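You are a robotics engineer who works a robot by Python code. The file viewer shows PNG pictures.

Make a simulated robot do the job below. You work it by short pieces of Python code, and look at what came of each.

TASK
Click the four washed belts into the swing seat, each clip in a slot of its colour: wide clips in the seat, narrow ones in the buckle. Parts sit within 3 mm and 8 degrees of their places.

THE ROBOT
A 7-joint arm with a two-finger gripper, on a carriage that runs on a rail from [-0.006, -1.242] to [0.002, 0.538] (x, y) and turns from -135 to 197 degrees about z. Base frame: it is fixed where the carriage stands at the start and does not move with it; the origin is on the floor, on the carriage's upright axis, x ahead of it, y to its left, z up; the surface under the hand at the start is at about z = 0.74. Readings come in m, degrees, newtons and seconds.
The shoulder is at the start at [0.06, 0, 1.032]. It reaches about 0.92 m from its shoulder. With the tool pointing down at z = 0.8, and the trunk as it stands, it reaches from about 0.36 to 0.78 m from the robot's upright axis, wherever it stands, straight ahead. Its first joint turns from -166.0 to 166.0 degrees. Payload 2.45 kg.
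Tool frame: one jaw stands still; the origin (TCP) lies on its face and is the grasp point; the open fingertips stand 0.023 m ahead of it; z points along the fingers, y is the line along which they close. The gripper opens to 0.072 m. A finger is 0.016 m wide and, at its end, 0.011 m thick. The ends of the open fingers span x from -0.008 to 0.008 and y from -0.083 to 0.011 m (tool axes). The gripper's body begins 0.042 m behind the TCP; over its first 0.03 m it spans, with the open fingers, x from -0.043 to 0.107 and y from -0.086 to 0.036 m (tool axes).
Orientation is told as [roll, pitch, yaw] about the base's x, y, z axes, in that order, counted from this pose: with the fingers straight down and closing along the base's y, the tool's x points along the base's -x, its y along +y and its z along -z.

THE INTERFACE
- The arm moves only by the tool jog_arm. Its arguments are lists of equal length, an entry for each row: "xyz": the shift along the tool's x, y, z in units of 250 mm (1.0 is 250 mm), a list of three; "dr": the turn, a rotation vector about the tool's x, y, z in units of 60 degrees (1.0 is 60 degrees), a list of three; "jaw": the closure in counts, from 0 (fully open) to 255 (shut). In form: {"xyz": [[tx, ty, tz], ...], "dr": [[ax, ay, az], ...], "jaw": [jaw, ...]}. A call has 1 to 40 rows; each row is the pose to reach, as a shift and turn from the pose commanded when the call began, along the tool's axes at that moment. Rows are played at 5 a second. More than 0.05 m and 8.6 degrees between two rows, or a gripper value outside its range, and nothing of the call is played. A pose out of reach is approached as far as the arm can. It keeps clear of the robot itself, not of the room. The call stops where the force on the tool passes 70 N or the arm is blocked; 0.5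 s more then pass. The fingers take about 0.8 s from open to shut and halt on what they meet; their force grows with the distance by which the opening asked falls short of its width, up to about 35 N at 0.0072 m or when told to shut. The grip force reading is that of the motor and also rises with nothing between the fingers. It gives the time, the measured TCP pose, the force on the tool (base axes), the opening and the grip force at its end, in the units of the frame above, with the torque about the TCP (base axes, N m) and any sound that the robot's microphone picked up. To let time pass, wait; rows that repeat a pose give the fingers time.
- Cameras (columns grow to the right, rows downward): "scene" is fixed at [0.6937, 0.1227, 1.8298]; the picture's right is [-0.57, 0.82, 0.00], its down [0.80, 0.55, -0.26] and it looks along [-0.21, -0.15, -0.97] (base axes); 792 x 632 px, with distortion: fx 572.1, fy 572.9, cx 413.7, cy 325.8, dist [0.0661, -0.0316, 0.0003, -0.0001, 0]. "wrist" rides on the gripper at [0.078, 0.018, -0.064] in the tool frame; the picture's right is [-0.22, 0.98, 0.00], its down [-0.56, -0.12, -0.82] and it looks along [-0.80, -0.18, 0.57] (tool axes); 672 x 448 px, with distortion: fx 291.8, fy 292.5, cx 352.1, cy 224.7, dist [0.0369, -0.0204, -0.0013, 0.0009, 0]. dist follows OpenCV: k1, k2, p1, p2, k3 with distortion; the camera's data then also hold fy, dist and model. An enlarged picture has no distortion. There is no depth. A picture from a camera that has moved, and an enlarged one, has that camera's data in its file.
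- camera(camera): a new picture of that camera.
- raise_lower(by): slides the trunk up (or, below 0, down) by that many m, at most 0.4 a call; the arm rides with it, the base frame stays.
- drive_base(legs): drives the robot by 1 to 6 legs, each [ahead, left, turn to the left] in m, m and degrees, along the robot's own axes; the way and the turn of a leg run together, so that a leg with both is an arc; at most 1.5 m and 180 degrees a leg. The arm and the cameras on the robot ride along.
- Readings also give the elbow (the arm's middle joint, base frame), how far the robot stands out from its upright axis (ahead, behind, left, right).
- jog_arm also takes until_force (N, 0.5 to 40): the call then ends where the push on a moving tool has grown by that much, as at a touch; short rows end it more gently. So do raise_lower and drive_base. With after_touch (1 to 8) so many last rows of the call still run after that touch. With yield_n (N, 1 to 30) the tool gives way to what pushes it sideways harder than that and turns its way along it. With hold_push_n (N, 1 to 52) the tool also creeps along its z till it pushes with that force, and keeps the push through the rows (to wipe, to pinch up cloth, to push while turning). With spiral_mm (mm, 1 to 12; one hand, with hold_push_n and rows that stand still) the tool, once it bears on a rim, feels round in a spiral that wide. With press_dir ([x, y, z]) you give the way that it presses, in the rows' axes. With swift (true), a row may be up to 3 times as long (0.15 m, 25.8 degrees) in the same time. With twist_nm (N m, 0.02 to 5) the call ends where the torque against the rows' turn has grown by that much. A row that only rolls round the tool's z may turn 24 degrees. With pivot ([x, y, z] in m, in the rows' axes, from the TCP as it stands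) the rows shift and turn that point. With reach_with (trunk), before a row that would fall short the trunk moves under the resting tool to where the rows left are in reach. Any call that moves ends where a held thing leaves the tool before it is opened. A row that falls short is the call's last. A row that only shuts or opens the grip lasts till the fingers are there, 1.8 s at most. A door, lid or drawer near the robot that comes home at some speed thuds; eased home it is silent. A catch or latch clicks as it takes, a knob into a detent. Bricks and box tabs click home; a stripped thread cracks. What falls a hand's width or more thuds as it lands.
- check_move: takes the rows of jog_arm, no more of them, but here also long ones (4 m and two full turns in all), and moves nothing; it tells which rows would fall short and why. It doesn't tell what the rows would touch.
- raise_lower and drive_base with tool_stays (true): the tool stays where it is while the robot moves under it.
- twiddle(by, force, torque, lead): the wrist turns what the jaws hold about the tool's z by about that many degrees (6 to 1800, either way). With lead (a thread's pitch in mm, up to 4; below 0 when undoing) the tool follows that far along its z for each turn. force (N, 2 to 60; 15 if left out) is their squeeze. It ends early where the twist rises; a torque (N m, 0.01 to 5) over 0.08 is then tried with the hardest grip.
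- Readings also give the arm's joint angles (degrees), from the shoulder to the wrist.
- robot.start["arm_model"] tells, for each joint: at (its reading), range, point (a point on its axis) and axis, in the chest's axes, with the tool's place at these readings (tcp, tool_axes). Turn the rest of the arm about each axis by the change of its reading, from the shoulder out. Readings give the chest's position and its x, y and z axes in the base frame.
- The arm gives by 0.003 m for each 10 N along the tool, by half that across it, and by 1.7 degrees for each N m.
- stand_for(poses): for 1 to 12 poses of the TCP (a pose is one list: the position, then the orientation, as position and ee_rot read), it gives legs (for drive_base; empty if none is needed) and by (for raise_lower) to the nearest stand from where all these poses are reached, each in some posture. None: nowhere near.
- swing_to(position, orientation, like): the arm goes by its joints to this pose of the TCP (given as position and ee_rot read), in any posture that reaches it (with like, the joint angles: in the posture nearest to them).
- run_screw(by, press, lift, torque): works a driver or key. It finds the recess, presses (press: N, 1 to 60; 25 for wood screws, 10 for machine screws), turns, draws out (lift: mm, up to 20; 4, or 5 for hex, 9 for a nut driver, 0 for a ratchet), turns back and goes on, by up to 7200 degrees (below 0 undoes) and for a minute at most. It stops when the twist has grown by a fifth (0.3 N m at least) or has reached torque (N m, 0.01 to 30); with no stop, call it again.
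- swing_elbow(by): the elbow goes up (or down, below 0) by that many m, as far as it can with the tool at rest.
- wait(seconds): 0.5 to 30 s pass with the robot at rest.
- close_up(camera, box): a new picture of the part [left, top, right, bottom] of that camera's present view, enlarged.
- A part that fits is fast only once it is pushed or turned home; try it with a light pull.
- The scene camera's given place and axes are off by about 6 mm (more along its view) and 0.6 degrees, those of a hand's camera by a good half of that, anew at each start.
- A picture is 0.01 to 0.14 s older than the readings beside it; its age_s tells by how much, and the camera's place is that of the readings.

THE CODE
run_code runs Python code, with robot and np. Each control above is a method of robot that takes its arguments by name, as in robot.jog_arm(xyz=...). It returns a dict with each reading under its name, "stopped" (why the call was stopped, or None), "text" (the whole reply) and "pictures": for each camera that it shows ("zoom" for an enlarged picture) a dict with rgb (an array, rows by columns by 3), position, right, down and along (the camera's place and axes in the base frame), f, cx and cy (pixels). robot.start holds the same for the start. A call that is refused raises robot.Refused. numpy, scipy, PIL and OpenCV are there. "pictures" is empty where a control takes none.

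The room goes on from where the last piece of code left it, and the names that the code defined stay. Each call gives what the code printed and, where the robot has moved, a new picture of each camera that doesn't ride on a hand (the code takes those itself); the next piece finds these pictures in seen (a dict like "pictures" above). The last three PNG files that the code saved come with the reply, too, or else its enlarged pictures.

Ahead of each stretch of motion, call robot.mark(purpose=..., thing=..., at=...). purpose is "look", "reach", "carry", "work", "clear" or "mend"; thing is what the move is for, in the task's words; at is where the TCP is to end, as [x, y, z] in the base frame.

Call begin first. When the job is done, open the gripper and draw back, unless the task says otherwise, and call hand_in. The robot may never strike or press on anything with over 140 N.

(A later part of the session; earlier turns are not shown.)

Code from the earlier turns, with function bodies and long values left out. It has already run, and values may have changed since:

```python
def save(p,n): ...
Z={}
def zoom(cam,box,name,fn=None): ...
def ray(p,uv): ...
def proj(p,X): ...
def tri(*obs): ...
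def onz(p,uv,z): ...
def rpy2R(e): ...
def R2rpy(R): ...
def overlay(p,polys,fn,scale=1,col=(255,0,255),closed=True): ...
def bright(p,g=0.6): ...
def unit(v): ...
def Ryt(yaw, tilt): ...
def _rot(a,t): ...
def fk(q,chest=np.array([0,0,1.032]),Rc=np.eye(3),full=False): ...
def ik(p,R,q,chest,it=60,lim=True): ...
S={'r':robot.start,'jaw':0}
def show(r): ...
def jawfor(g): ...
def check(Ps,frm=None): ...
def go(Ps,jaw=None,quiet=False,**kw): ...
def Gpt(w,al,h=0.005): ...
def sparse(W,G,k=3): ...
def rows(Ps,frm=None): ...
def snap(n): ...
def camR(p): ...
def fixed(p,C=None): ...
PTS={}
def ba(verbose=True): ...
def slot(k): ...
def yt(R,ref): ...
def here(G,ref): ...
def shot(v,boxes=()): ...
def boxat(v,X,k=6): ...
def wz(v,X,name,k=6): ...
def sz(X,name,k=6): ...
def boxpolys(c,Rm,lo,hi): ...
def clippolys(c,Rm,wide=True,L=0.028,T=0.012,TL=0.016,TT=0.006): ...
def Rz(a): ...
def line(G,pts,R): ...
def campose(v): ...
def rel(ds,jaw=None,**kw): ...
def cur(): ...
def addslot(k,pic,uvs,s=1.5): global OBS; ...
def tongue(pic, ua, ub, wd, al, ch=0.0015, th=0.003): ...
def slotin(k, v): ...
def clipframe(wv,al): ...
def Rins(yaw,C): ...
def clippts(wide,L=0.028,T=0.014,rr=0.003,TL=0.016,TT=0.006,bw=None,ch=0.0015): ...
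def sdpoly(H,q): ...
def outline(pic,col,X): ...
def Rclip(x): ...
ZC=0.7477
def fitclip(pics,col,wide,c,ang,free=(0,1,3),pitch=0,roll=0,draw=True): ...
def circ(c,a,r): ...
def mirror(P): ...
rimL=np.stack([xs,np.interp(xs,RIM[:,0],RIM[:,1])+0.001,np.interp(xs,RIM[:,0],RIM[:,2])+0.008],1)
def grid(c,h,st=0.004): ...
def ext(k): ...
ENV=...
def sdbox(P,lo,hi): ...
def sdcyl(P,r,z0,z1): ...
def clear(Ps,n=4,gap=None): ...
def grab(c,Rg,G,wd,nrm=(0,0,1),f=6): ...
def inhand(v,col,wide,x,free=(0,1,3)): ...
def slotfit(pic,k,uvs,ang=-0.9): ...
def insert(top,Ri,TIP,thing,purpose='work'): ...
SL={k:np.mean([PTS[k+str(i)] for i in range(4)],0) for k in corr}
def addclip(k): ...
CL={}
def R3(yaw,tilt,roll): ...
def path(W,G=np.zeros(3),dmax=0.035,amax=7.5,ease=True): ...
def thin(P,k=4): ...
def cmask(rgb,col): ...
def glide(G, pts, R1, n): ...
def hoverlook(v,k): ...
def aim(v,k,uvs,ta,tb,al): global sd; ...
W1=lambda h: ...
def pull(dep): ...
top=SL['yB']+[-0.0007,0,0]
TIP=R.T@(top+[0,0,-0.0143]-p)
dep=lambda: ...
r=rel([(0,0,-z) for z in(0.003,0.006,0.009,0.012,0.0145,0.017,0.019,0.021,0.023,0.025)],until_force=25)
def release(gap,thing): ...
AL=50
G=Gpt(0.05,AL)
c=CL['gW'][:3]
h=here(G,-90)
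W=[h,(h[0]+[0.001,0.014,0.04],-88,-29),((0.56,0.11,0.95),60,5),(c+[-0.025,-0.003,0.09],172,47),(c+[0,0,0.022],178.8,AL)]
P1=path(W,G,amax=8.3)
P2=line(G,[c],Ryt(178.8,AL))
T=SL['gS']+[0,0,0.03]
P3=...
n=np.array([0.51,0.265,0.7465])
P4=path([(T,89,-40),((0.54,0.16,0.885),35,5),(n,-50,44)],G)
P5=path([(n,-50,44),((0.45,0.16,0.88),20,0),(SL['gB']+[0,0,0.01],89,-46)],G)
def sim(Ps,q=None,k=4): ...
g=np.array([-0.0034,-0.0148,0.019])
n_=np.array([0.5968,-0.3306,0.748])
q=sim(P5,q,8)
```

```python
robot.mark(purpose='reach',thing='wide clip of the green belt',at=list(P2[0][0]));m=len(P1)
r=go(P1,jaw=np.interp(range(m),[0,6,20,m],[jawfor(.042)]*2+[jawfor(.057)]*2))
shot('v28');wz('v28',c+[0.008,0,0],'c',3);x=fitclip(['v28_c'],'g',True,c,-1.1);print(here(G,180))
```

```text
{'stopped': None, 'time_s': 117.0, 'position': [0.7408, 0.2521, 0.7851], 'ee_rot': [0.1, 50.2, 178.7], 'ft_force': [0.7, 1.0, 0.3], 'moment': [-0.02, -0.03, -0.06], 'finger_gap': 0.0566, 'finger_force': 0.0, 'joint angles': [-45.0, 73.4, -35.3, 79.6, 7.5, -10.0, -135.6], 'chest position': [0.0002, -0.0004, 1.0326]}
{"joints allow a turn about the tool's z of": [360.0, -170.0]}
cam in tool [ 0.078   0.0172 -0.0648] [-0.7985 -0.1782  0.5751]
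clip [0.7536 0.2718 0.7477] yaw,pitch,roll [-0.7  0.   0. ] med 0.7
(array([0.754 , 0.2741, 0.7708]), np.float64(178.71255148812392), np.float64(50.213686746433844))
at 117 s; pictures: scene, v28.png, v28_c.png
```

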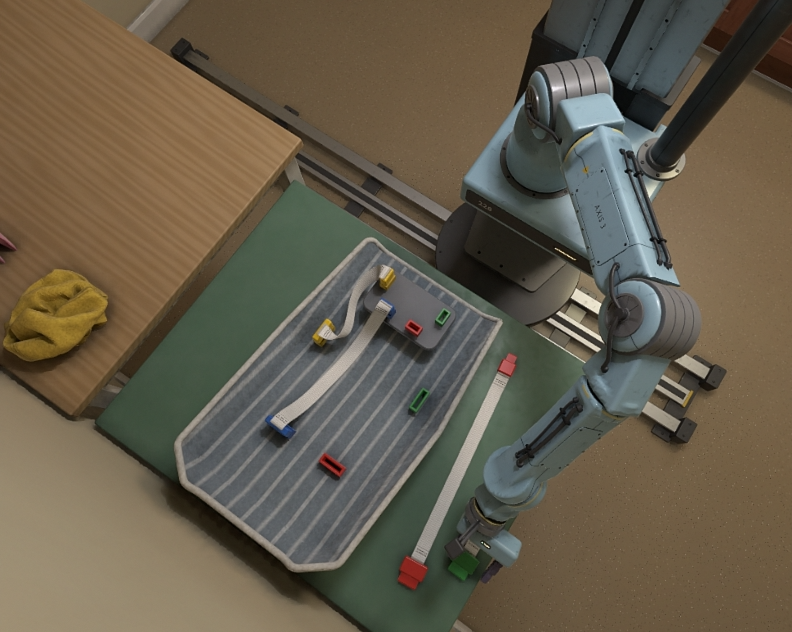

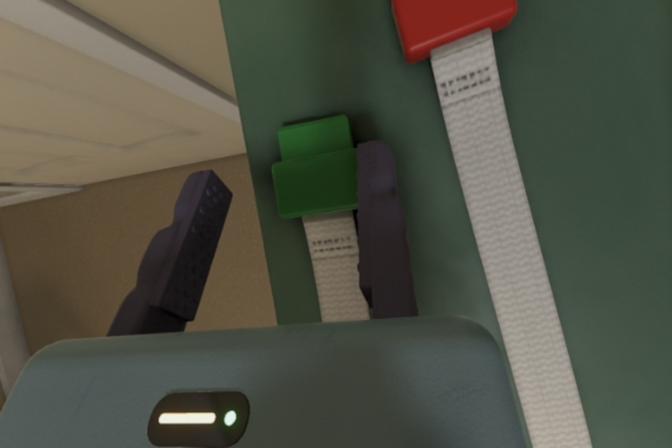

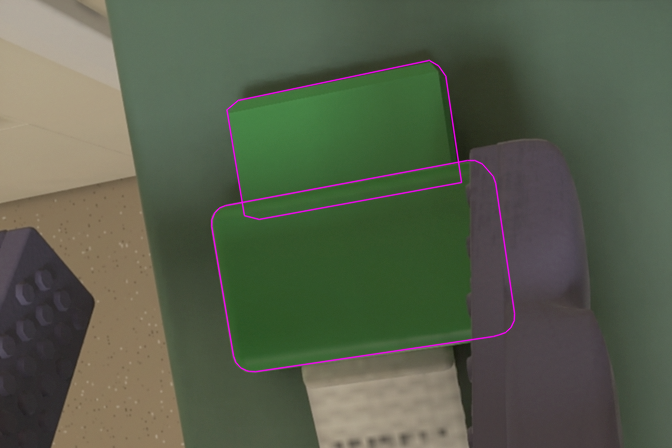

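```python
ok=grab(np.array([x[0],x[1],0.7467])-Rclip(x)[:,0]*0.0005,Ryt(179.1,AL),G,0.044)
shot('v29');TIP,C=inhand('v29','g',True,x,free=(0,1,2,3));print(here(G,180))
al=np.degrees(np.arctan2(C[2,0],C[0,0]));C=clipframe([0,1,0],al);Ri=Rins(89.1,C);T=SL['gS'];h=here(TIP,180)
W=[h,(h[0]+[-0.003,0,0.04],177,44),((0.70,0.255,0.835),150,12),((0.60,0.13,0.855),110,-26),(T+[0.001,0.004,0.033],90,al-89.5),(T+[0,0,0.010],89.1,al-90)]
Ps=path(W,TIP,dmax=0.028);clear(Ps,4,0.044);check(Ps+line(TIP,[T+[0,0,-0.024]],Ri));q=sim(Ps+line(TIP,[T+[0,0,-0.024]],Ri))
print(min(np.linalg.norm(ENV['rim']-(p+R@TIP),axis=1).min() for p,R in Ps))
```

```text
{'stopped': None, 'time_s': 118.7, 'position': [0.7394, 0.2483, 0.7618], 'ee_rot': [-0.3, 50.1, 179.3], 'ft_force': [-0.4, 0.4, -0.1], 'moment': [-0.02, -0.01, -0.03], 'finger_gap': 0.0566, 'finger_force': 0.2, 'joint angles': [-44.1, 75.7, -34.5, 78.9, 7.7, -12.5, -134.5], 'chest position': [0.0001, -0.0005, 1.0326]}
{"joints allow a turn about the tool's z of": [360.0, -170.0]}
{'stopped': None, 'time_s': 119.8, 'position': [0.7384, 0.2506, 0.7622], 'ee_rot': [-0.3, 50.1, 179.3], 'ft_force': [-0.2, 0.5, 0.4], 'moment': [0.03, 0.02, 0.03], 'finger_gap': 0.0434, 'finger_force': 35.1, 'joint angles': [-44.5, 75.8, -34.7, 78.7, 7.8, -12.1, -134.3], 'chest position': [0.0001, -0.0005, 1.0326]}
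{"joints allow a turn about the tool's z of": [360.0, -170.0]}
cam in tool [ 0.078   0.0172 -0.0648] [-0.7985 -0.1782  0.5752]
clip [0.7525 0.273  0.7476] yaw,pitch,roll [-0.8  0.   0. ] med 0.83
tip [ 0.0164 -0.0217  0.0421] alpha 50.06883430747266 y [ 0.001   1.     -0.0056]
(array([0.7516, 0.2762, 0.7461]), np.float64(179.11732598940952), np.float64(50.06909342872701))
[((0.0103, 0), ('fing', 'table')), ((0.0203, 20), ('cam', 'plate')), ((0.0263, 0), ('motor', 'table')), ((0.0296, 20), ('fing', 'slotgS'))]
every row is in reach
3 [ -40.   64.  -26.   76.   -3.   17. -143.] 0.0 elbow [0.363 0.229 1.179]
7 [ -36.   58.  -21.   73.   -2.   50. -146.] 0.0 elbow [0.361 0.205 1.215]
11 [ -26.   52.  -16.   80.    7.   64. -147.] 0.0 elbow [0.371 0.142 1.254]
15 [ -10.   45.   -9.   96.   24.   64. -152.] 0.0 elbow [0.372 0.049 1.29 ]
19 [   6.   48.   -4.  109.   45.   59. -165.] 0.0 elbow [ 0.384 -0.037  1.277]
21 [   7.   53.   -3.  108.   49.   56. -169.] 0.0 elbow [ 0.405 -0.044  1.246]
0.02345329340980753
at 120 s; pictures: scene, v29.png, v29_c.png
```

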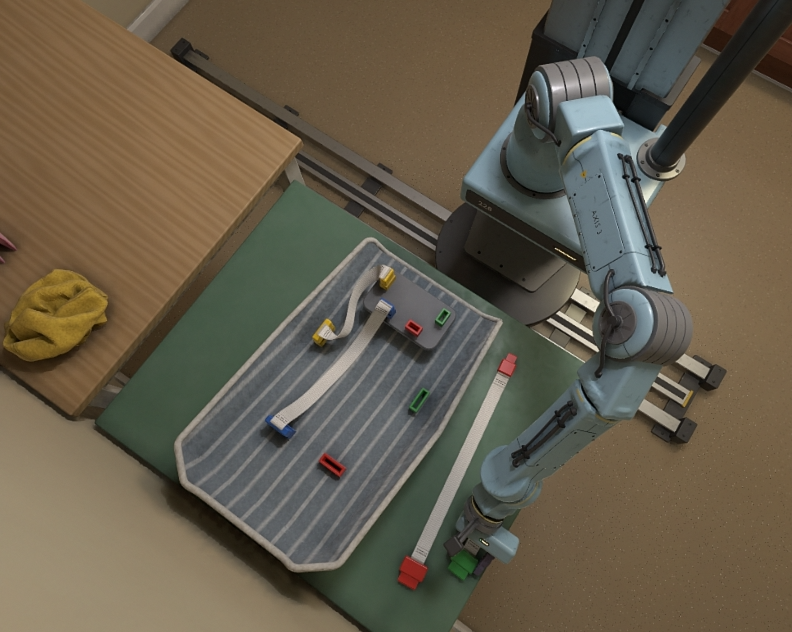

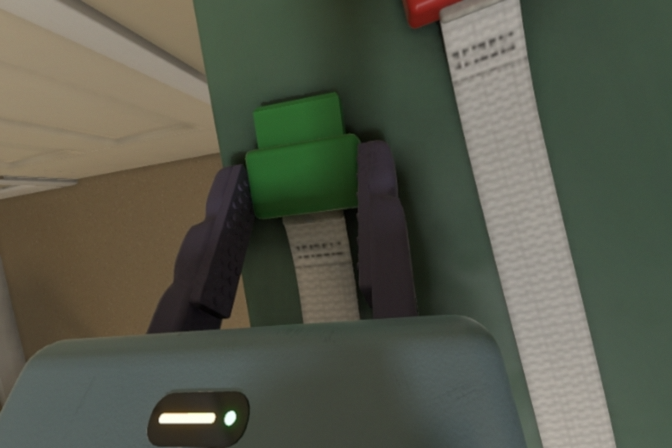

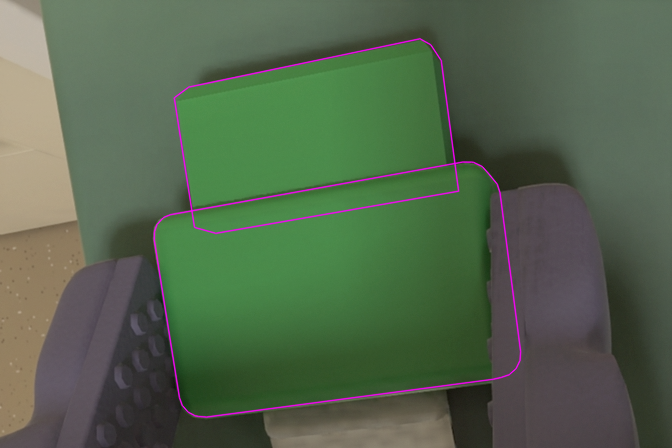

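```python
robot.mark(purpose='carry',thing='wide clip of the green belt',at=list(T+[0,0,-0.016]-Ri@TIP))
r=go(Ps);hoverlook('v30','gS');sz((0.53,0.12,0.8),'s30',2.5)
```

```text
{'stopped': None, 'time_s': 124.5, 'position': [0.548, 0.0399, 0.8457], 'ee_rot': [0.0, -39.7, 89.2], 'ft_force': [-0.6, -0.5, -0.8], 'moment': [-0.01, -0.01, 0.0], 'finger_gap': 0.0434, 'finger_force': 34.4, 'joint angles': [11.5, 48.9, 3.5, 108.3, 42.3, 53.4, -161.0], 'chest position': [0.0, -0.0004, 1.0328]}
{"joints allow a turn about the tool's z of": [360.0, -100.0]}
cam in tool [ 0.078   0.0172 -0.0648] [-0.7984 -0.1782  0.5751]
[[480.9, 73.8], [504.5, 131.2], [200.0, 198.9], [134.1, 155.5]]
tip [0.568  0.0538 0.8036]
at 124 s; pictures: scene, v30.png, v30_s.png, s30.png
```

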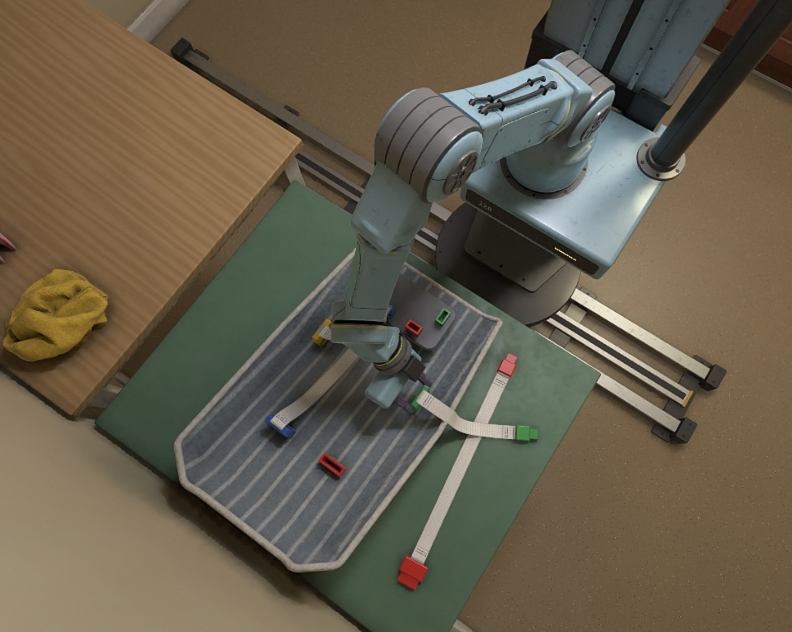

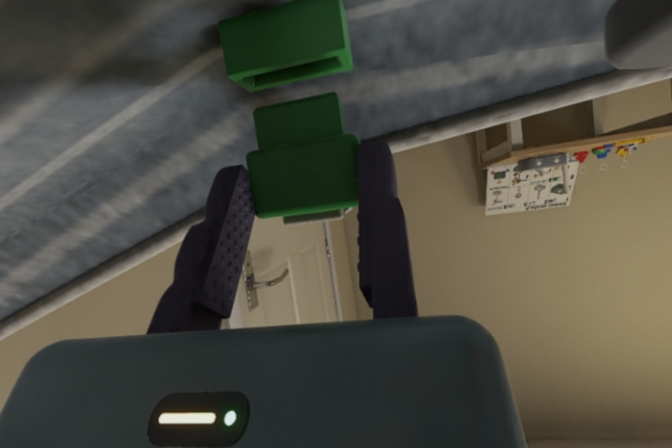

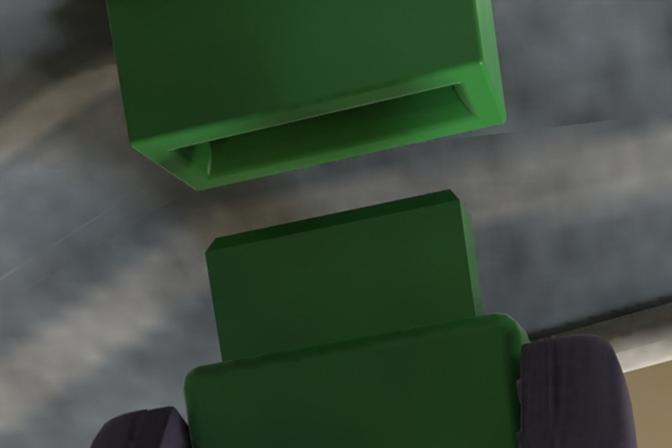

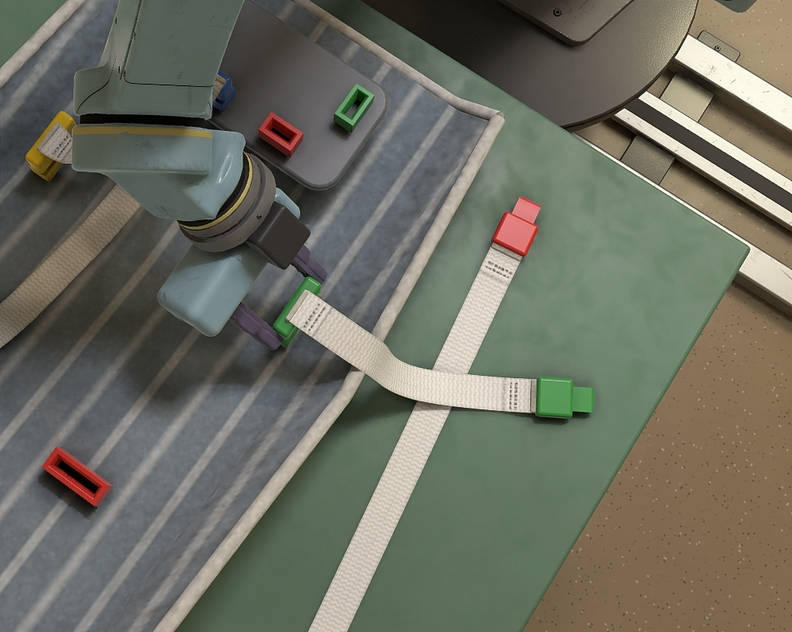

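```python
def pull(dep):
    r=S['r'];f0=r['ft_force'][2];u=f0*0.00027+0.0011
    r=rel([(0,0,u*k) for k in(0.55,1,1,1)],quiet=True);print('pull',dep(),r['ft_force'],r.get('mean force'),r['moment'],r.get('heard'))
    f=(r['mean force'][2]+r['ft_force'][2])/2
    if f>-2.8 and not r.get('heard'):
        k=np.clip(u/max(f0-f,0.1),0.00026,0.00058)*0.85
        r=rel([(0,0,(f+4.0)*k)]*3,quiet=True);print('pull',dep(),r['ft_force'],r.get('mean force'),r['moment'],r.get('heard'))
    return (r['mean force'][2]+r['ft_force'][2])/2<-2.5 and not r.get('heard')
top,TIP,ok=aim('v30','gS',[(482,62),(507,121),(198,191),(130,146)],(205,252),(460,199),al)
if ok:
    print(insert(top,Ri,TIP,'wide clip of the green belt'))
    shot('v31');wz('v31',top+[0,0,0.008],'s',3);show(S['r'])
    n=onz(fixed(Z['s30']),(555,397),0.754);sz(n,'s_gN');gN=fitclip(['s_gN'],'g',False,(n[0],n[1],ZC),122)
```

```text
cost 45.3971330083958 n 139 scene [-0.0031  0.0009 -0.0147  0.0039  0.0082  0.009 ] wrist [-0.0025 -0.0015  0.0052 -0.0045 -0.004  -0.0028] sd [0.0003 0.0005 0.0004 0.0013 0.0012 0.0013] pad [ 0.0004 -0.0008]
gS [0.5679 0.0544 0.7936] ex [ 0.0444 -0.0005 -0.    ] ey [-0.0001  0.0153  0.0003] sd [0.0004 0.0006 0.0007]
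res [ 0.7 -0.1 -0.6  0.8 -0.5 -0.1  0.3 -0.5]
slot ba [0.5678 0.0542 0.7931] fit [0.5675 0.0533 0.7936] tip [ 0.0153 -0.0221  0.043 ] was [ 0.0164 -0.0217  0.0421] [0.     0.0341 0.    ]
entry [ 0.0002  0.0014 -0.0064] [0.4, 0.1, -0.1] None
press [ 0.0011 -0.     -0.0144] [-4.1, -1.6, 17.2] [0.24, -0.14, -0.02] None heard snap
pull [-0.0004  0.0001 -0.0149] [-4.3, -2.1, 1.7] [-3.99, -2.0, 1.47] [0.24, -0.09, -0.01] None
pull [-0.0005  0.0001 -0.0149] [-3.6, -2.8, -3.9] [-3.21, -2.18, -4.64] [0.29, -0.17, -0.09] None
True
cam in tool [ 0.078   0.0172 -0.0648] [-0.7985 -0.1781  0.5751]
{'stopped': None, 'time_s': 129.5, 'position': [0.5475, 0.0394, 0.8225], 'ee_rot': [-0.1, -40.2, 89.3], 'ft_force': [-3.6, -2.8, -3.9], 'moment': [0.29, -0.17, -0.09], 'finger_gap': 0.0434, 'finger_force': 33.7, 'joint angles': [20.7, 53.3, 15.9, 107.7, 36.5, 43.7, -153.8], 'chest position': [0.0002, 0.0002, 1.0322]}
{'mean force': [-3.21, -2.18, -4.64], "joints allow a turn about the tool's z of": [360.0, -100.0]}
clip [0.5053 0.2479 0.7477] yaw,pitch,roll [119.4   0.    0. ] med 0.63
at 130 s; pictures: scene, v31.png, v31_s.png, s_gN.png
```

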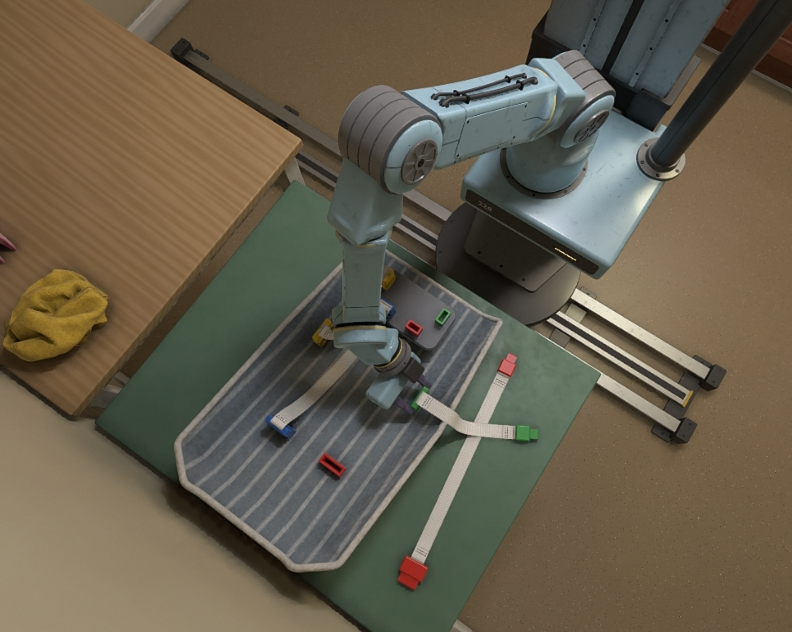

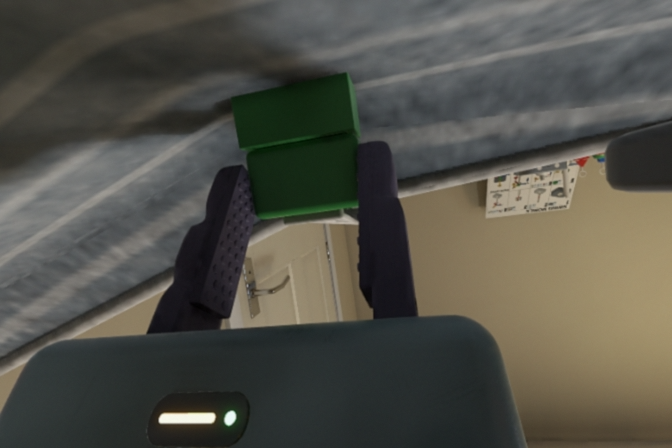

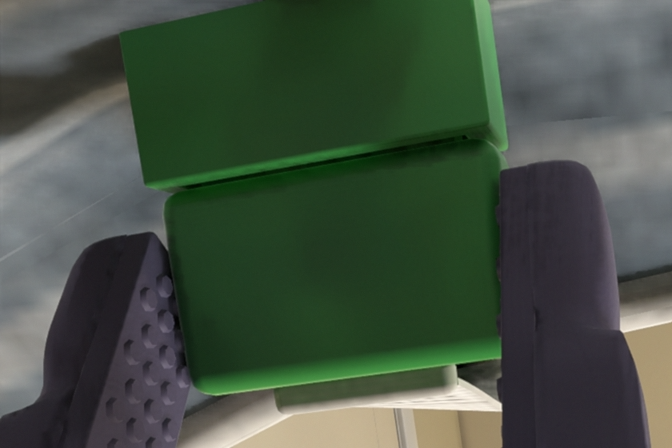

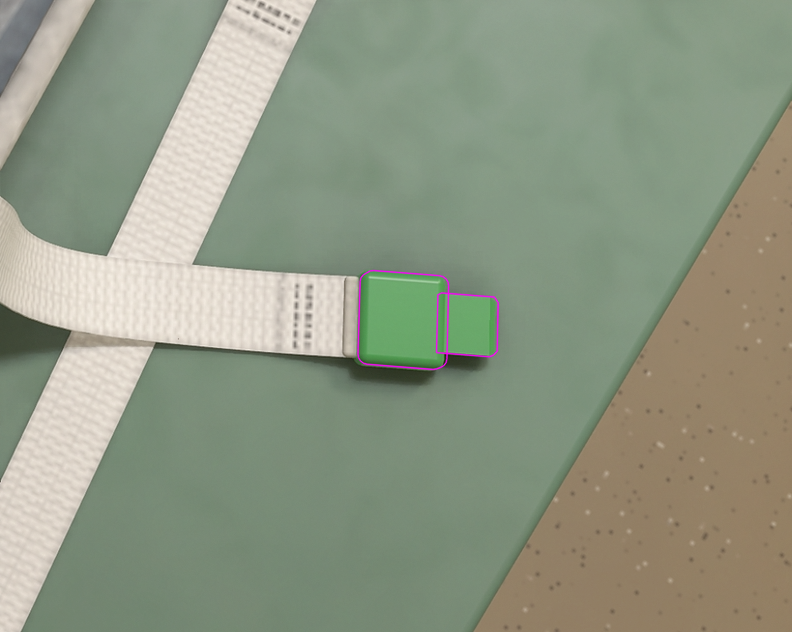

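```python
assert release(0.055,'wide clip of the green belt')
addclip('gS')
# plate height from the foot of the red buckle slot
P=fixed(Z['v21_rB']);print([ (h,proj(P,PTS['rB2']-[0,0,h])[0].round(0)) for h in(0.016,0.018,0.020)],'seen (34,33)')
print([onz(fixed(Z['buckle']),u,0.826) for u in[(270,140),(295,142),(560,312),(586,360),(470,510),(155,285),(250,155)]])
for al in(38,40,42,44):
    print(al);clear(line(Gpt(0.034,al),[(gN[0],gN[1]-0.002,0.7465)],Ryt(-60,al)),3);clear(line(Gpt(0.0294,al,0.0065),[SL['gB']+[0,0,0.015]],Ryt(89,al-90)),4)
overlay(fixed(Z['s30']),[mirror(rimL)],'o1.png',closed=False);overlay(fixed(Z['v30']),[mirror(rimL)[10:90]],'o2.png',closed=False)
```

```text
release [-0.2, 0.3, 0.2] 0.0549 None
[(0.016, array([47., 64.])), (0.018, array([37., 39.])), (0.02, array([27., 13.]))] seen (34,33)
[array([ 0.4006, -0.1294,  0.826 ]), array([ 0.3956, -0.1205,  0.826 ]), array([0.3962, 0.008 , 0.826 ]), array([0.4072, 0.0274, 0.826 ]), array([0.4839, 0.0228, 0.826 ]), array([ 0.4772, -0.1325,  0.826 ]), array([ 0.4104, -0.1324,  0.826 ])]
38
[((0.0307, 0), ('motor', 'table')), ((0.0329, 0), ('wrist', 'rim')), ((0.0339, 0), ('l6', 'rim'))]
[((-0.0027, 0), ('cam', 'plate')), ((0.0051, 0), ('cam', 'clipyB')), ((0.0063, 0), ('cam', 'slotyB')), ((0.0147, 0), ('body', 'clipbB'))]
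40
[((0.0265, 0), ('wrist', 'rim')), ((0.0283, 0), ('motor', 'table')), ((0.0286, 0), ('l6', 'rim'))]
[((0.0017, 0), ('cam', 'plate')), ((0.0052, 0), ('cam', 'clipyB')), ((0.0067, 0), ('cam', 'slotyB')), ((0.0174, 0), ('body', 'clipbB'))]
42
[((0.0199, 0), ('wrist', 'rim')), ((0.0232, 0), ('l6', 'rim')), ((0.0259, 0), ('motor', 'table'))]
[((0.0052, 0), ('cam', 'clipyB')), ((0.0061, 0), ('cam', 'plate')), ((0.0073, 0), ('cam', 'slotyB')), ((0.02, 0), ('body', 'clipbB'))]
44
[((0.0133, 0), ('wrist', 'rim')), ((0.0176, 0), ('l6', 'rim')), ((0.0234, 0), ('motor', 'table'))]
[((0.0051, 0), ('cam', 'clipyB')), ((0.0079, 0), ('cam', 'slotyB')), ((0.0113, 0), ('cam', 'plate')), ((0.0226, 0), ('body', 'clipbB'))]
at 131 s; pictures: scene, o1.png, o2.png
```

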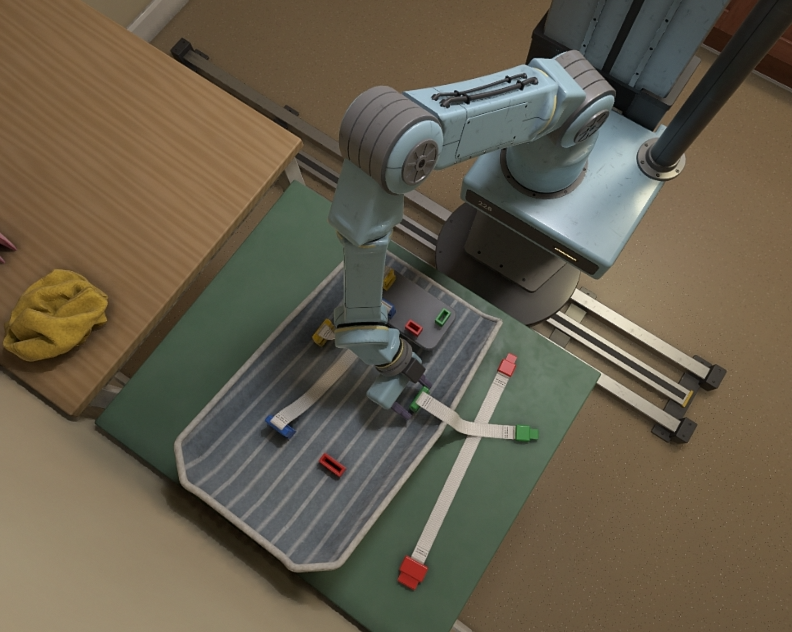

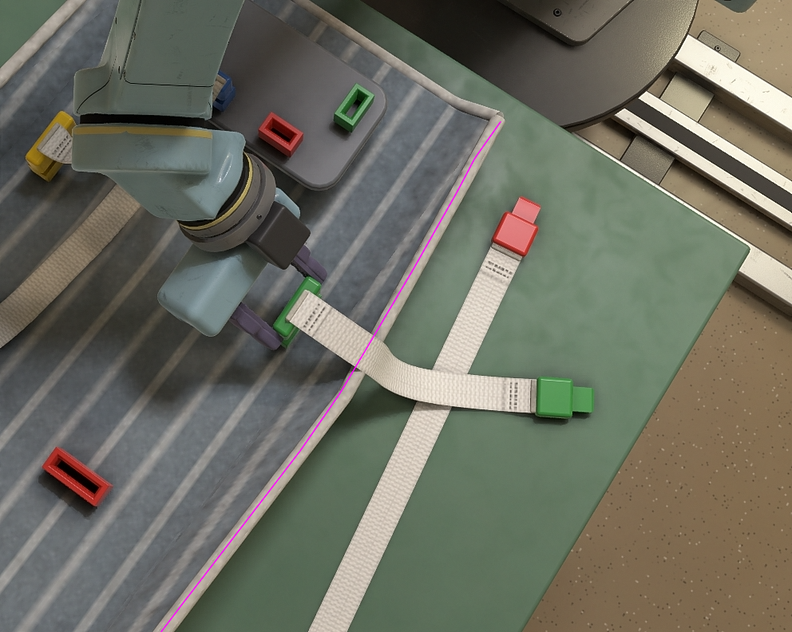

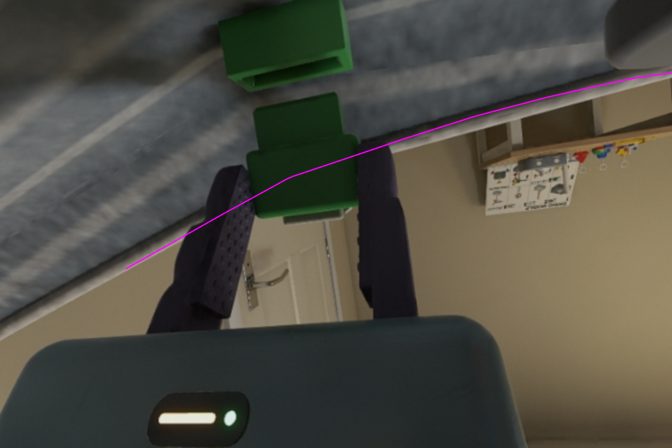

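```python
AL=44;G=Gpt(0.034,AL);c=gN[:3]+[0,-0.0015,0];h=here(G,90);p,R=cur()
W=[h,(h[0]+R[:,1]*0.001+[0,0,0.04],87,-38),((0.535,0.16,0.89),15,5),(c+[0,0.002,0.072],-54,40),(c+[0,0,0.022],-60.5,AL)]
Ps=path(W,G);clear(Ps,5,0.05);n=c-[0,0,0.001]
P5=path([(n,-60.5,44),(n+[0,0,0.04],-59,42),((0.46,0.16,0.895),15,0),(SL['gB']+[0,0.005,0.08],87,-44),(SL['gB']+[0,0,0.008],89,-46)],G)
rr=check(thin(Ps,2)+line(G,[n],Ryt(-60.5,AL))+thin(P5,2));assert 'every row' in rr['text'];q=sim(Ps,k=10);q=sim(P5,q,10)
robot.mark(purpose='reach',thing='narrow clip of the green belt',at=list(n-Ryt(-60.5,AL)@G));m=len(Ps)
r=go(Ps,jaw=np.interp(range(m),[0,6,14,m],[jawfor(.055)]*2+[jawfor(.042)]*2))
shot('v32');wz('v32',c+Rclip(gN)[:,0]*0.008,'c',3);x=fitclip(['v32_c'],'g',False,c,119.5);print(here(G,-60))
```

```text
[((0.0008, 0), ('fing', 'clipgS')), ((0.0099, 2), ('cam', 'clipbB')), ((0.0146, 0), ('fing', 'slotgS')), ((0.0183, 0), ('cam', 'plate')), ((0.0242, 25), ('fing', 'table'))]
every row is in reach
9 [-38.  39. -30. 113.  32.  37. -67.] 0.0 elbow [0.293 0.155 1.329]
19 [-45.  57. -41.  90.  26.  93. -15.] 0.0 elbow [0.331 0.235 1.227]
25 [-38.  68. -36.  94.  51.  95. -10.] 0.0002 elbow [0.381 0.219 1.157]
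9 [-56.  49. -47. 107.  27.  70. -27.] 0.0 elbow [0.265 0.252 1.279]
19 [  -7.   22.   -4.  142.   80.   24. -141.] 0.0002 elbow [0.245 0.02  1.395]
27 [  40.   44.   22.  132.   41.   42. -172.] 0.0001 elbow [ 0.308 -0.186  1.297]
{'stopped': None, 'time_s': 136.3, 'position': [0.5263, 0.2442, 0.7885], 'ee_rot': [-0.3, 44.1, -60.5], 'ft_force': [0.0, 0.6, 0.2], 'moment': [0.0, -0.01, -0.03], 'finger_gap': 0.0435, 'finger_force': 0.0, 'joint angles': [-36.8, 67.6, -35.0, 93.7, 50.4, 95.0, -9.4], 'chest position': [0.0001, 0.0004, 1.0323]}
{"joints allow a turn about the tool's z of": [220.0, -260.0]}
cam in tool [ 0.078   0.0172 -0.0648] [-0.7984 -0.1782  0.5751]
clip [0.5058 0.2475 0.7477] yaw,pitch,roll [119.4   0.    0. ] med 1.38
(array([0.5049, 0.2464, 0.7704]), np.float64(-60.411319481588414), np.float64(44.003312360539105))
at 136 s; pictures: scene, v32.png, v32_c.png
```

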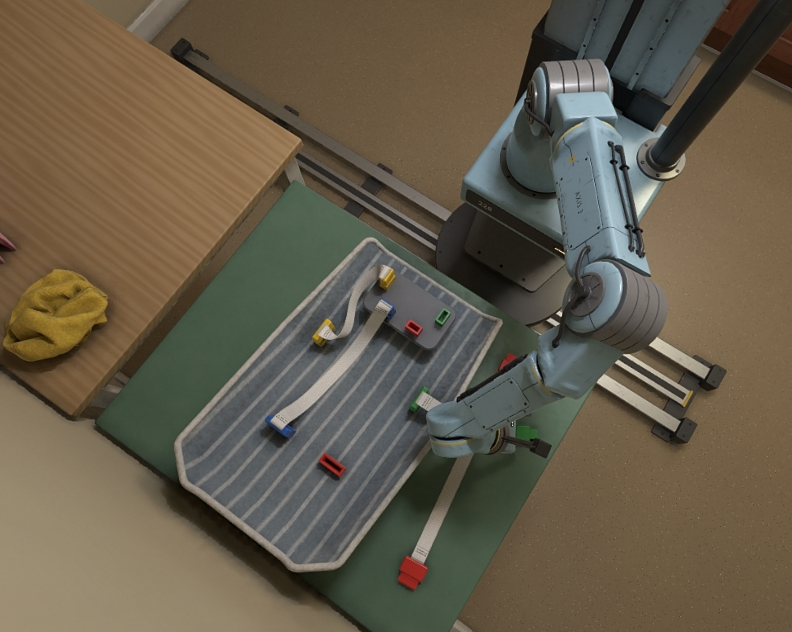

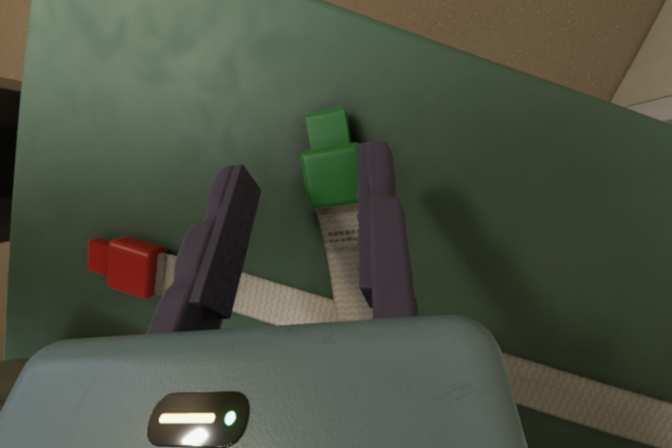

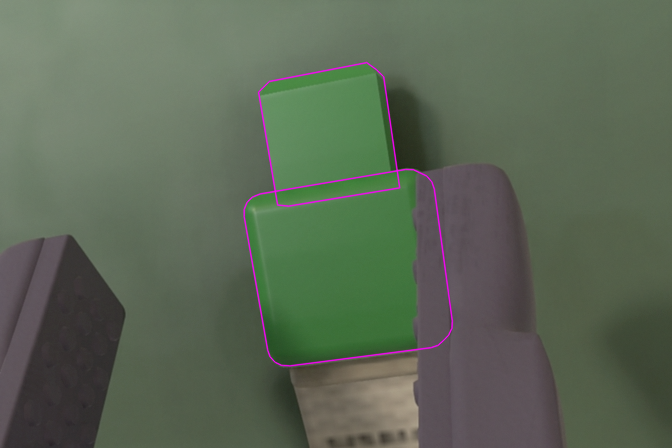

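```python
ok=grab(np.array([x[0],x[1],0.7467])-Rclip(x)[:,0]*0.001,Ryt(-60.6,AL),G,0.028);assert ok
GS=100;shot('v33');TIP,C=inhand('v33','g',False,x,free=(0,1,2,3));print(here(G,-60))
al=np.degrees(np.arctan2(C[2,0],C[0,0]));C=clipframe([0,1,0],al);Ri=Rins(89.1,C);T=SL['gB'];h=here(TIP,-60)
W=[h,(h[0]+[0,0,0.04],-59,42),((0.45,0.17,0.865),10,0),(T+[0,0.008,0.05],84,-44),(T+[0,0,0.010],89.1,al-90)]
Ps=path(W,TIP,dmax=0.03);E=line(TIP,[T+[0,0,-0.023]],Ri);clear(Ps,4,0.028);check(Ps+E);q=sim(Ps+E,k=7)
print(min(np.linalg.norm(ENV['rim']-(p+R@TIP),axis=1).min() for p,R in Ps))
```

```text
{'stopped': None, 'time_s': 137.9, 'position': [0.5268, 0.2434, 0.7636], 'ee_rot': [0.5, 44.2, -60.5], 'ft_force': [0.0, 0.5, 0.3], 'moment': [-0.03, -0.02, 0.02], 'finger_gap': 0.0435, 'finger_force': 0.0, 'joint angles': [-36.7, 70.7, -35.1, 92.7, 53.3, 94.6, -10.9], 'chest position': [-0.0002, 0.0001, 1.032]}
{"joints allow a turn about the tool's z of": [220.0, -260.0]}
{'stopped': None, 'time_s': 138.8, 'position': [0.5253, 0.2427, 0.7637], 'ee_rot': [0.5, 44.2, -60.5], 'ft_force': [-0.4, -0.8, 0.0], 'moment': [0.0, 0.02, 0.0], 'finger_gap': 0.0275, 'finger_force': 34.7, 'joint angles': [-36.7, 70.5, -35.0, 93.1, 53.4, 94.5, -11.2], 'chest position': [-0.0002, 0.0001, 1.032]}
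{"joints allow a turn about the tool's z of": [220.0, -260.0]}
cam in tool [ 0.078   0.0172 -0.0648] [-0.7984 -0.1782  0.5751]
clip [0.5067 0.247  0.7465] yaw,pitch,roll [119.   0.   0.] med 1.06
tip [ 0.0179 -0.014   0.0398] alpha 44.006162687929354 y [-0.0055  1.      0.0024]
(array([0.5046, 0.2447, 0.7456]), np.float64(-60.52726120699241), np.float64(44.00460353263372))
[((0.007, 26), ('cam', 'clipyB')), ((0.0107, 0), ('fing', 'table')), ((0.0229, 0), ('wrist', 'rim')), ((0.0234, 26), ('cam', 'slotyB'))]
every row is in reach
6 [-49.  57. -44.  96.  31.  85. -15.] 0.0 elbow [0.314 0.249 1.231]
13 [-58.  39. -45. 121.  39.  41. -48.] 0.0 elbow [0.23  0.222 1.329]
20 [  -5.   23.   -9.  143.   83.   35. -160.] 0.0001 elbow [0.251 0.01  1.392]
27 [  39.   45.   21.  132.   41.   42. -172.] 0.0 elbow [ 0.31  -0.184  1.296]
0.0664122161977146
at 139 s; pictures: scene, v33.png, v33_c.png
```

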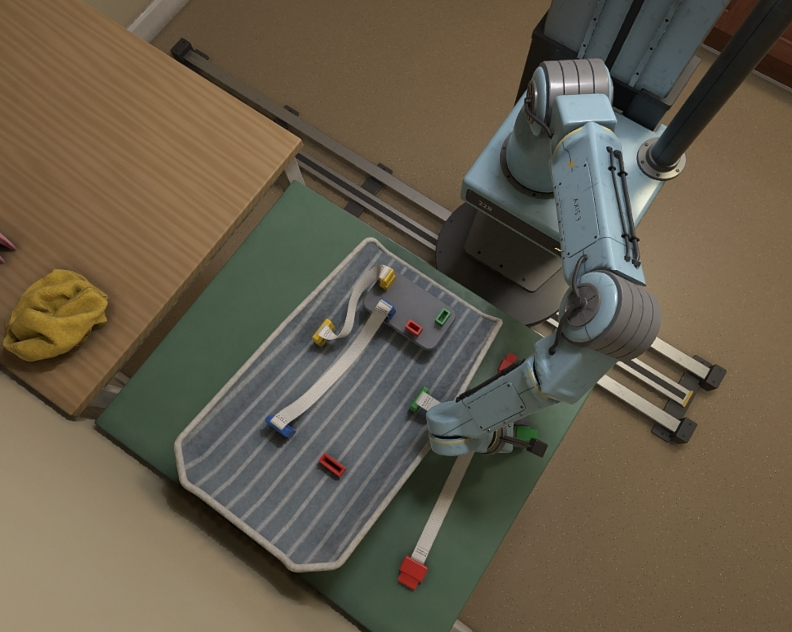

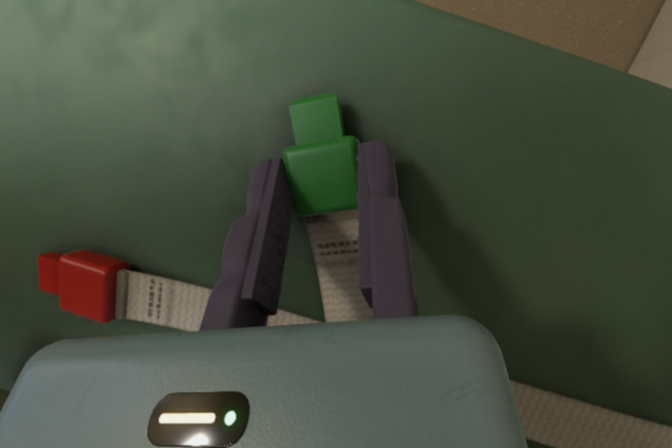

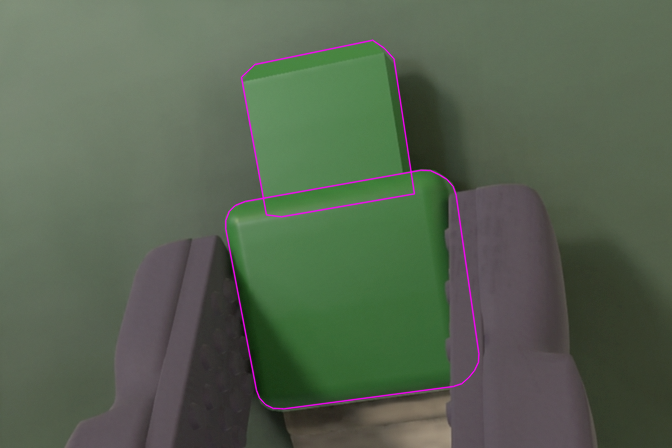

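```python
robot.mark(purpose='carry',thing='narrow clip of the green belt',at=list(T+[0,0,-0.016]-Ri@TIP))
W=[h,(h[0]+[0,0,0.04],-59,42),((0.455,0.17,0.86),5,3),(T+[-0.001,0.002,0.04],88,al-89.5)]
Ps=path(W,TIP,dmax=0.03)+line(TIP,[T+[-0.001,0,z] for z in(0.034,0.028,0.022,0.016,0.012)],Ri);clear(Ps,3,0.028);rr=check(Ps+E);assert 'every row' in rr['text']
r=go(Ps);hoverlook('v34','gB');sz((0.46,-0.02,0.86),'s34',3)
```

```text
[((0.0082, 31), ('cam', 'clipyB')), ((0.0103, 0), ('fing', 'table')), ((0.0225, 0), ('wrist', 'rim'))]
every row is in reach
{'stopped': None, 'time_s': 145.8, 'position': [0.4081, -0.0082, 0.8999], 'ee_rot': [0.1, -45.9, 88.9], 'ft_force': [-0.1, 0.1, 0.2], 'moment': [0.01, -0.03, -0.01], 'finger_gap': 0.0275, 'finger_force': 34.5, 'joint angles': [35.3, 37.7, 16.6, 132.0, 39.5, 49.7, -171.6], 'chest position': [-0.0012, 0.0004, 1.0315]}
{"joints allow a turn about the tool's z of": [360.0, -110.0]}
cam in tool [ 0.078   0.0172 -0.0648] [-0.7984 -0.1782  0.5751]
[[417.1, 82.2], [445.0, 133.1], [240.5, 181.4], [182.9, 140.5]]
tip [0.4219 0.0082 0.858 ]
at 146 s; pictures: scene, v34.png, v34_s.png, s34.png
```

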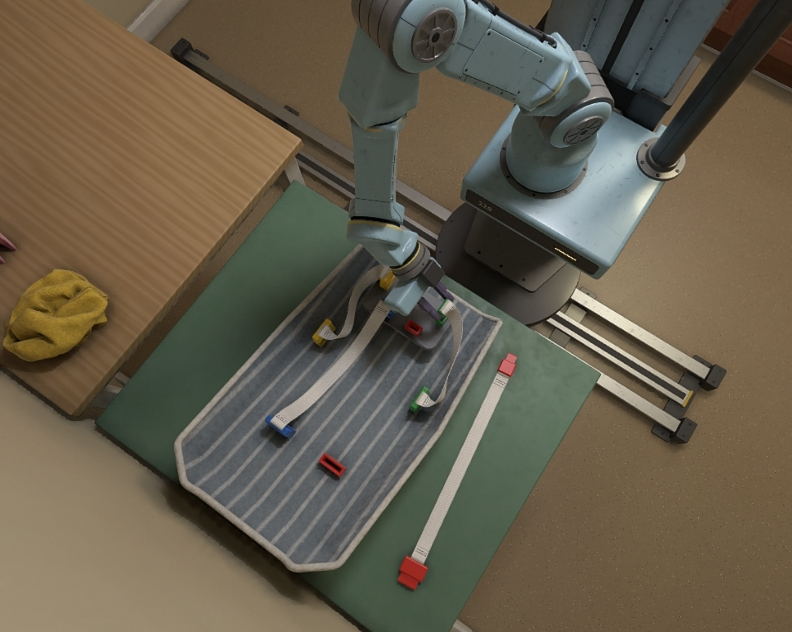

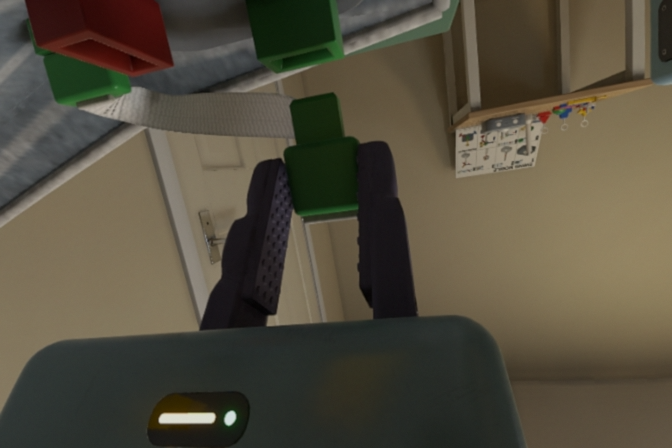

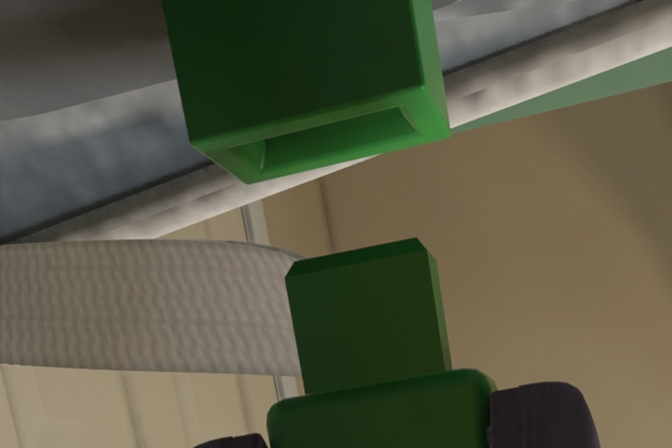

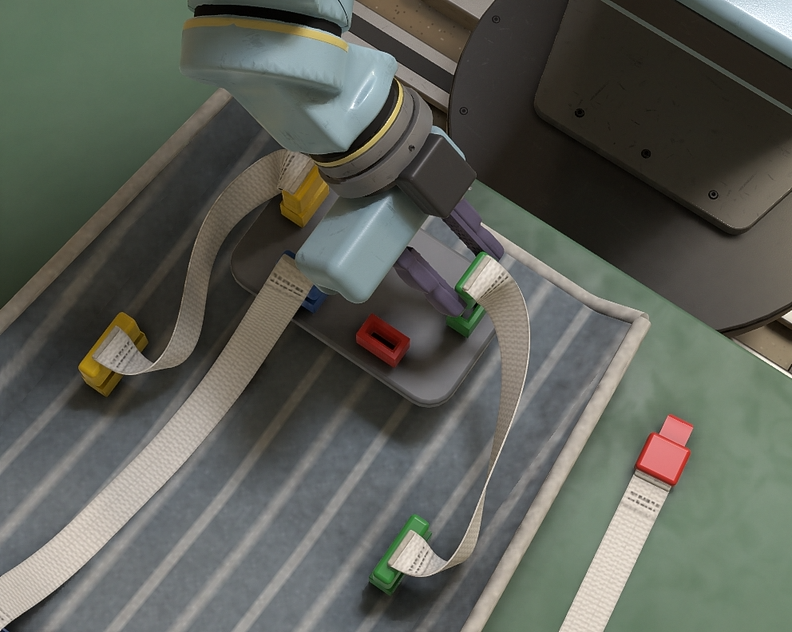

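```python
top,TIP,ok=aim('v34','gB',[(423,85),(451,138),(247,184),(189,142)],(285,278),(427,251),al)
rr=check(line(TIP,[top+[0,0,z] for z in np.arange(0.012,-0.024,-0.003)],Ri))
if ok and 'every row' in rr['text']:
    print(insert(top,Ri,TIP,'narrow clip of the green belt'))
    shot('v35');wz('v35',top+[0,0,0.008],'s',3);show(S['r'])
```

```text
cost 48.60306459401775 n 147 scene [-0.0029  0.0009 -0.0152  0.0038  0.0082  0.009 ] wrist [-0.0025 -0.0014  0.005  -0.0044 -0.0039 -0.0029] sd [0.0002 0.0005 0.0004 0.0013 0.0012 0.0013] pad [ 0.0005 -0.0009]
gB [0.4238 0.0085 0.8443] ex [ 0.0281 -0.0003 -0.0002] ey [0.0002 0.0159 0.0002] sd [0.0004 0.0005 0.0005]
res [ 0.7  0.5 -0.4 -2.2 -0.9 -0.1  0.5  1.5]
slot ba [0.4236 0.0088 0.8446] fit [0.4235 0.0085 0.8447] tip [ 0.017  -0.014   0.0401] was [ 0.0179 -0.014   0.0398] [-0.0002  0.018  -0.0001]
every row is in reach
entry [-0.0004  0.0002 -0.0074] [1.3, 0.0, -0.3] None
press [ 0.0005  0.0002 -0.0162] [0.1, -0.5, 0.0] [0.1, -0.16, 0.02] stopped in row 7: the force on the tool changed by as much as was asked; the commanded pose now lies on the row's line, as far along as the tool got heard snap
pull [-0.0005 -0.0001 -0.0146] [-1.6, 0.0, -5.2] [-1.68, 0.15, -5.15] [0.07, -0.22, -0.09] None
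True
cam in tool [ 0.078   0.0172 -0.0648] [-0.7984 -0.1782  0.5751]
{'stopped': None, 'time_s': 151.0, 'position': [0.4097, -0.0076, 0.8694], 'ee_rot': [-0.4, -46.3, 89.3], 'ft_force': [-1.6, 0.0, -5.2], 'moment': [0.07, -0.22, -0.09], 'finger_gap': 0.0275, 'finger_force': 35.4, 'joint angles': [52.4, 49.1, 38.6, 131.6, 25.3, 32.2, -150.4], 'chest position': [-0.0011, 0.0002, 1.0315]}
{'mean force': [-1.68, 0.15, -5.15], "joints allow a turn about the tool's z of": [360.0, -110.0]}
at 151 s; pictures: scene, v35.png, v35_s.png
```

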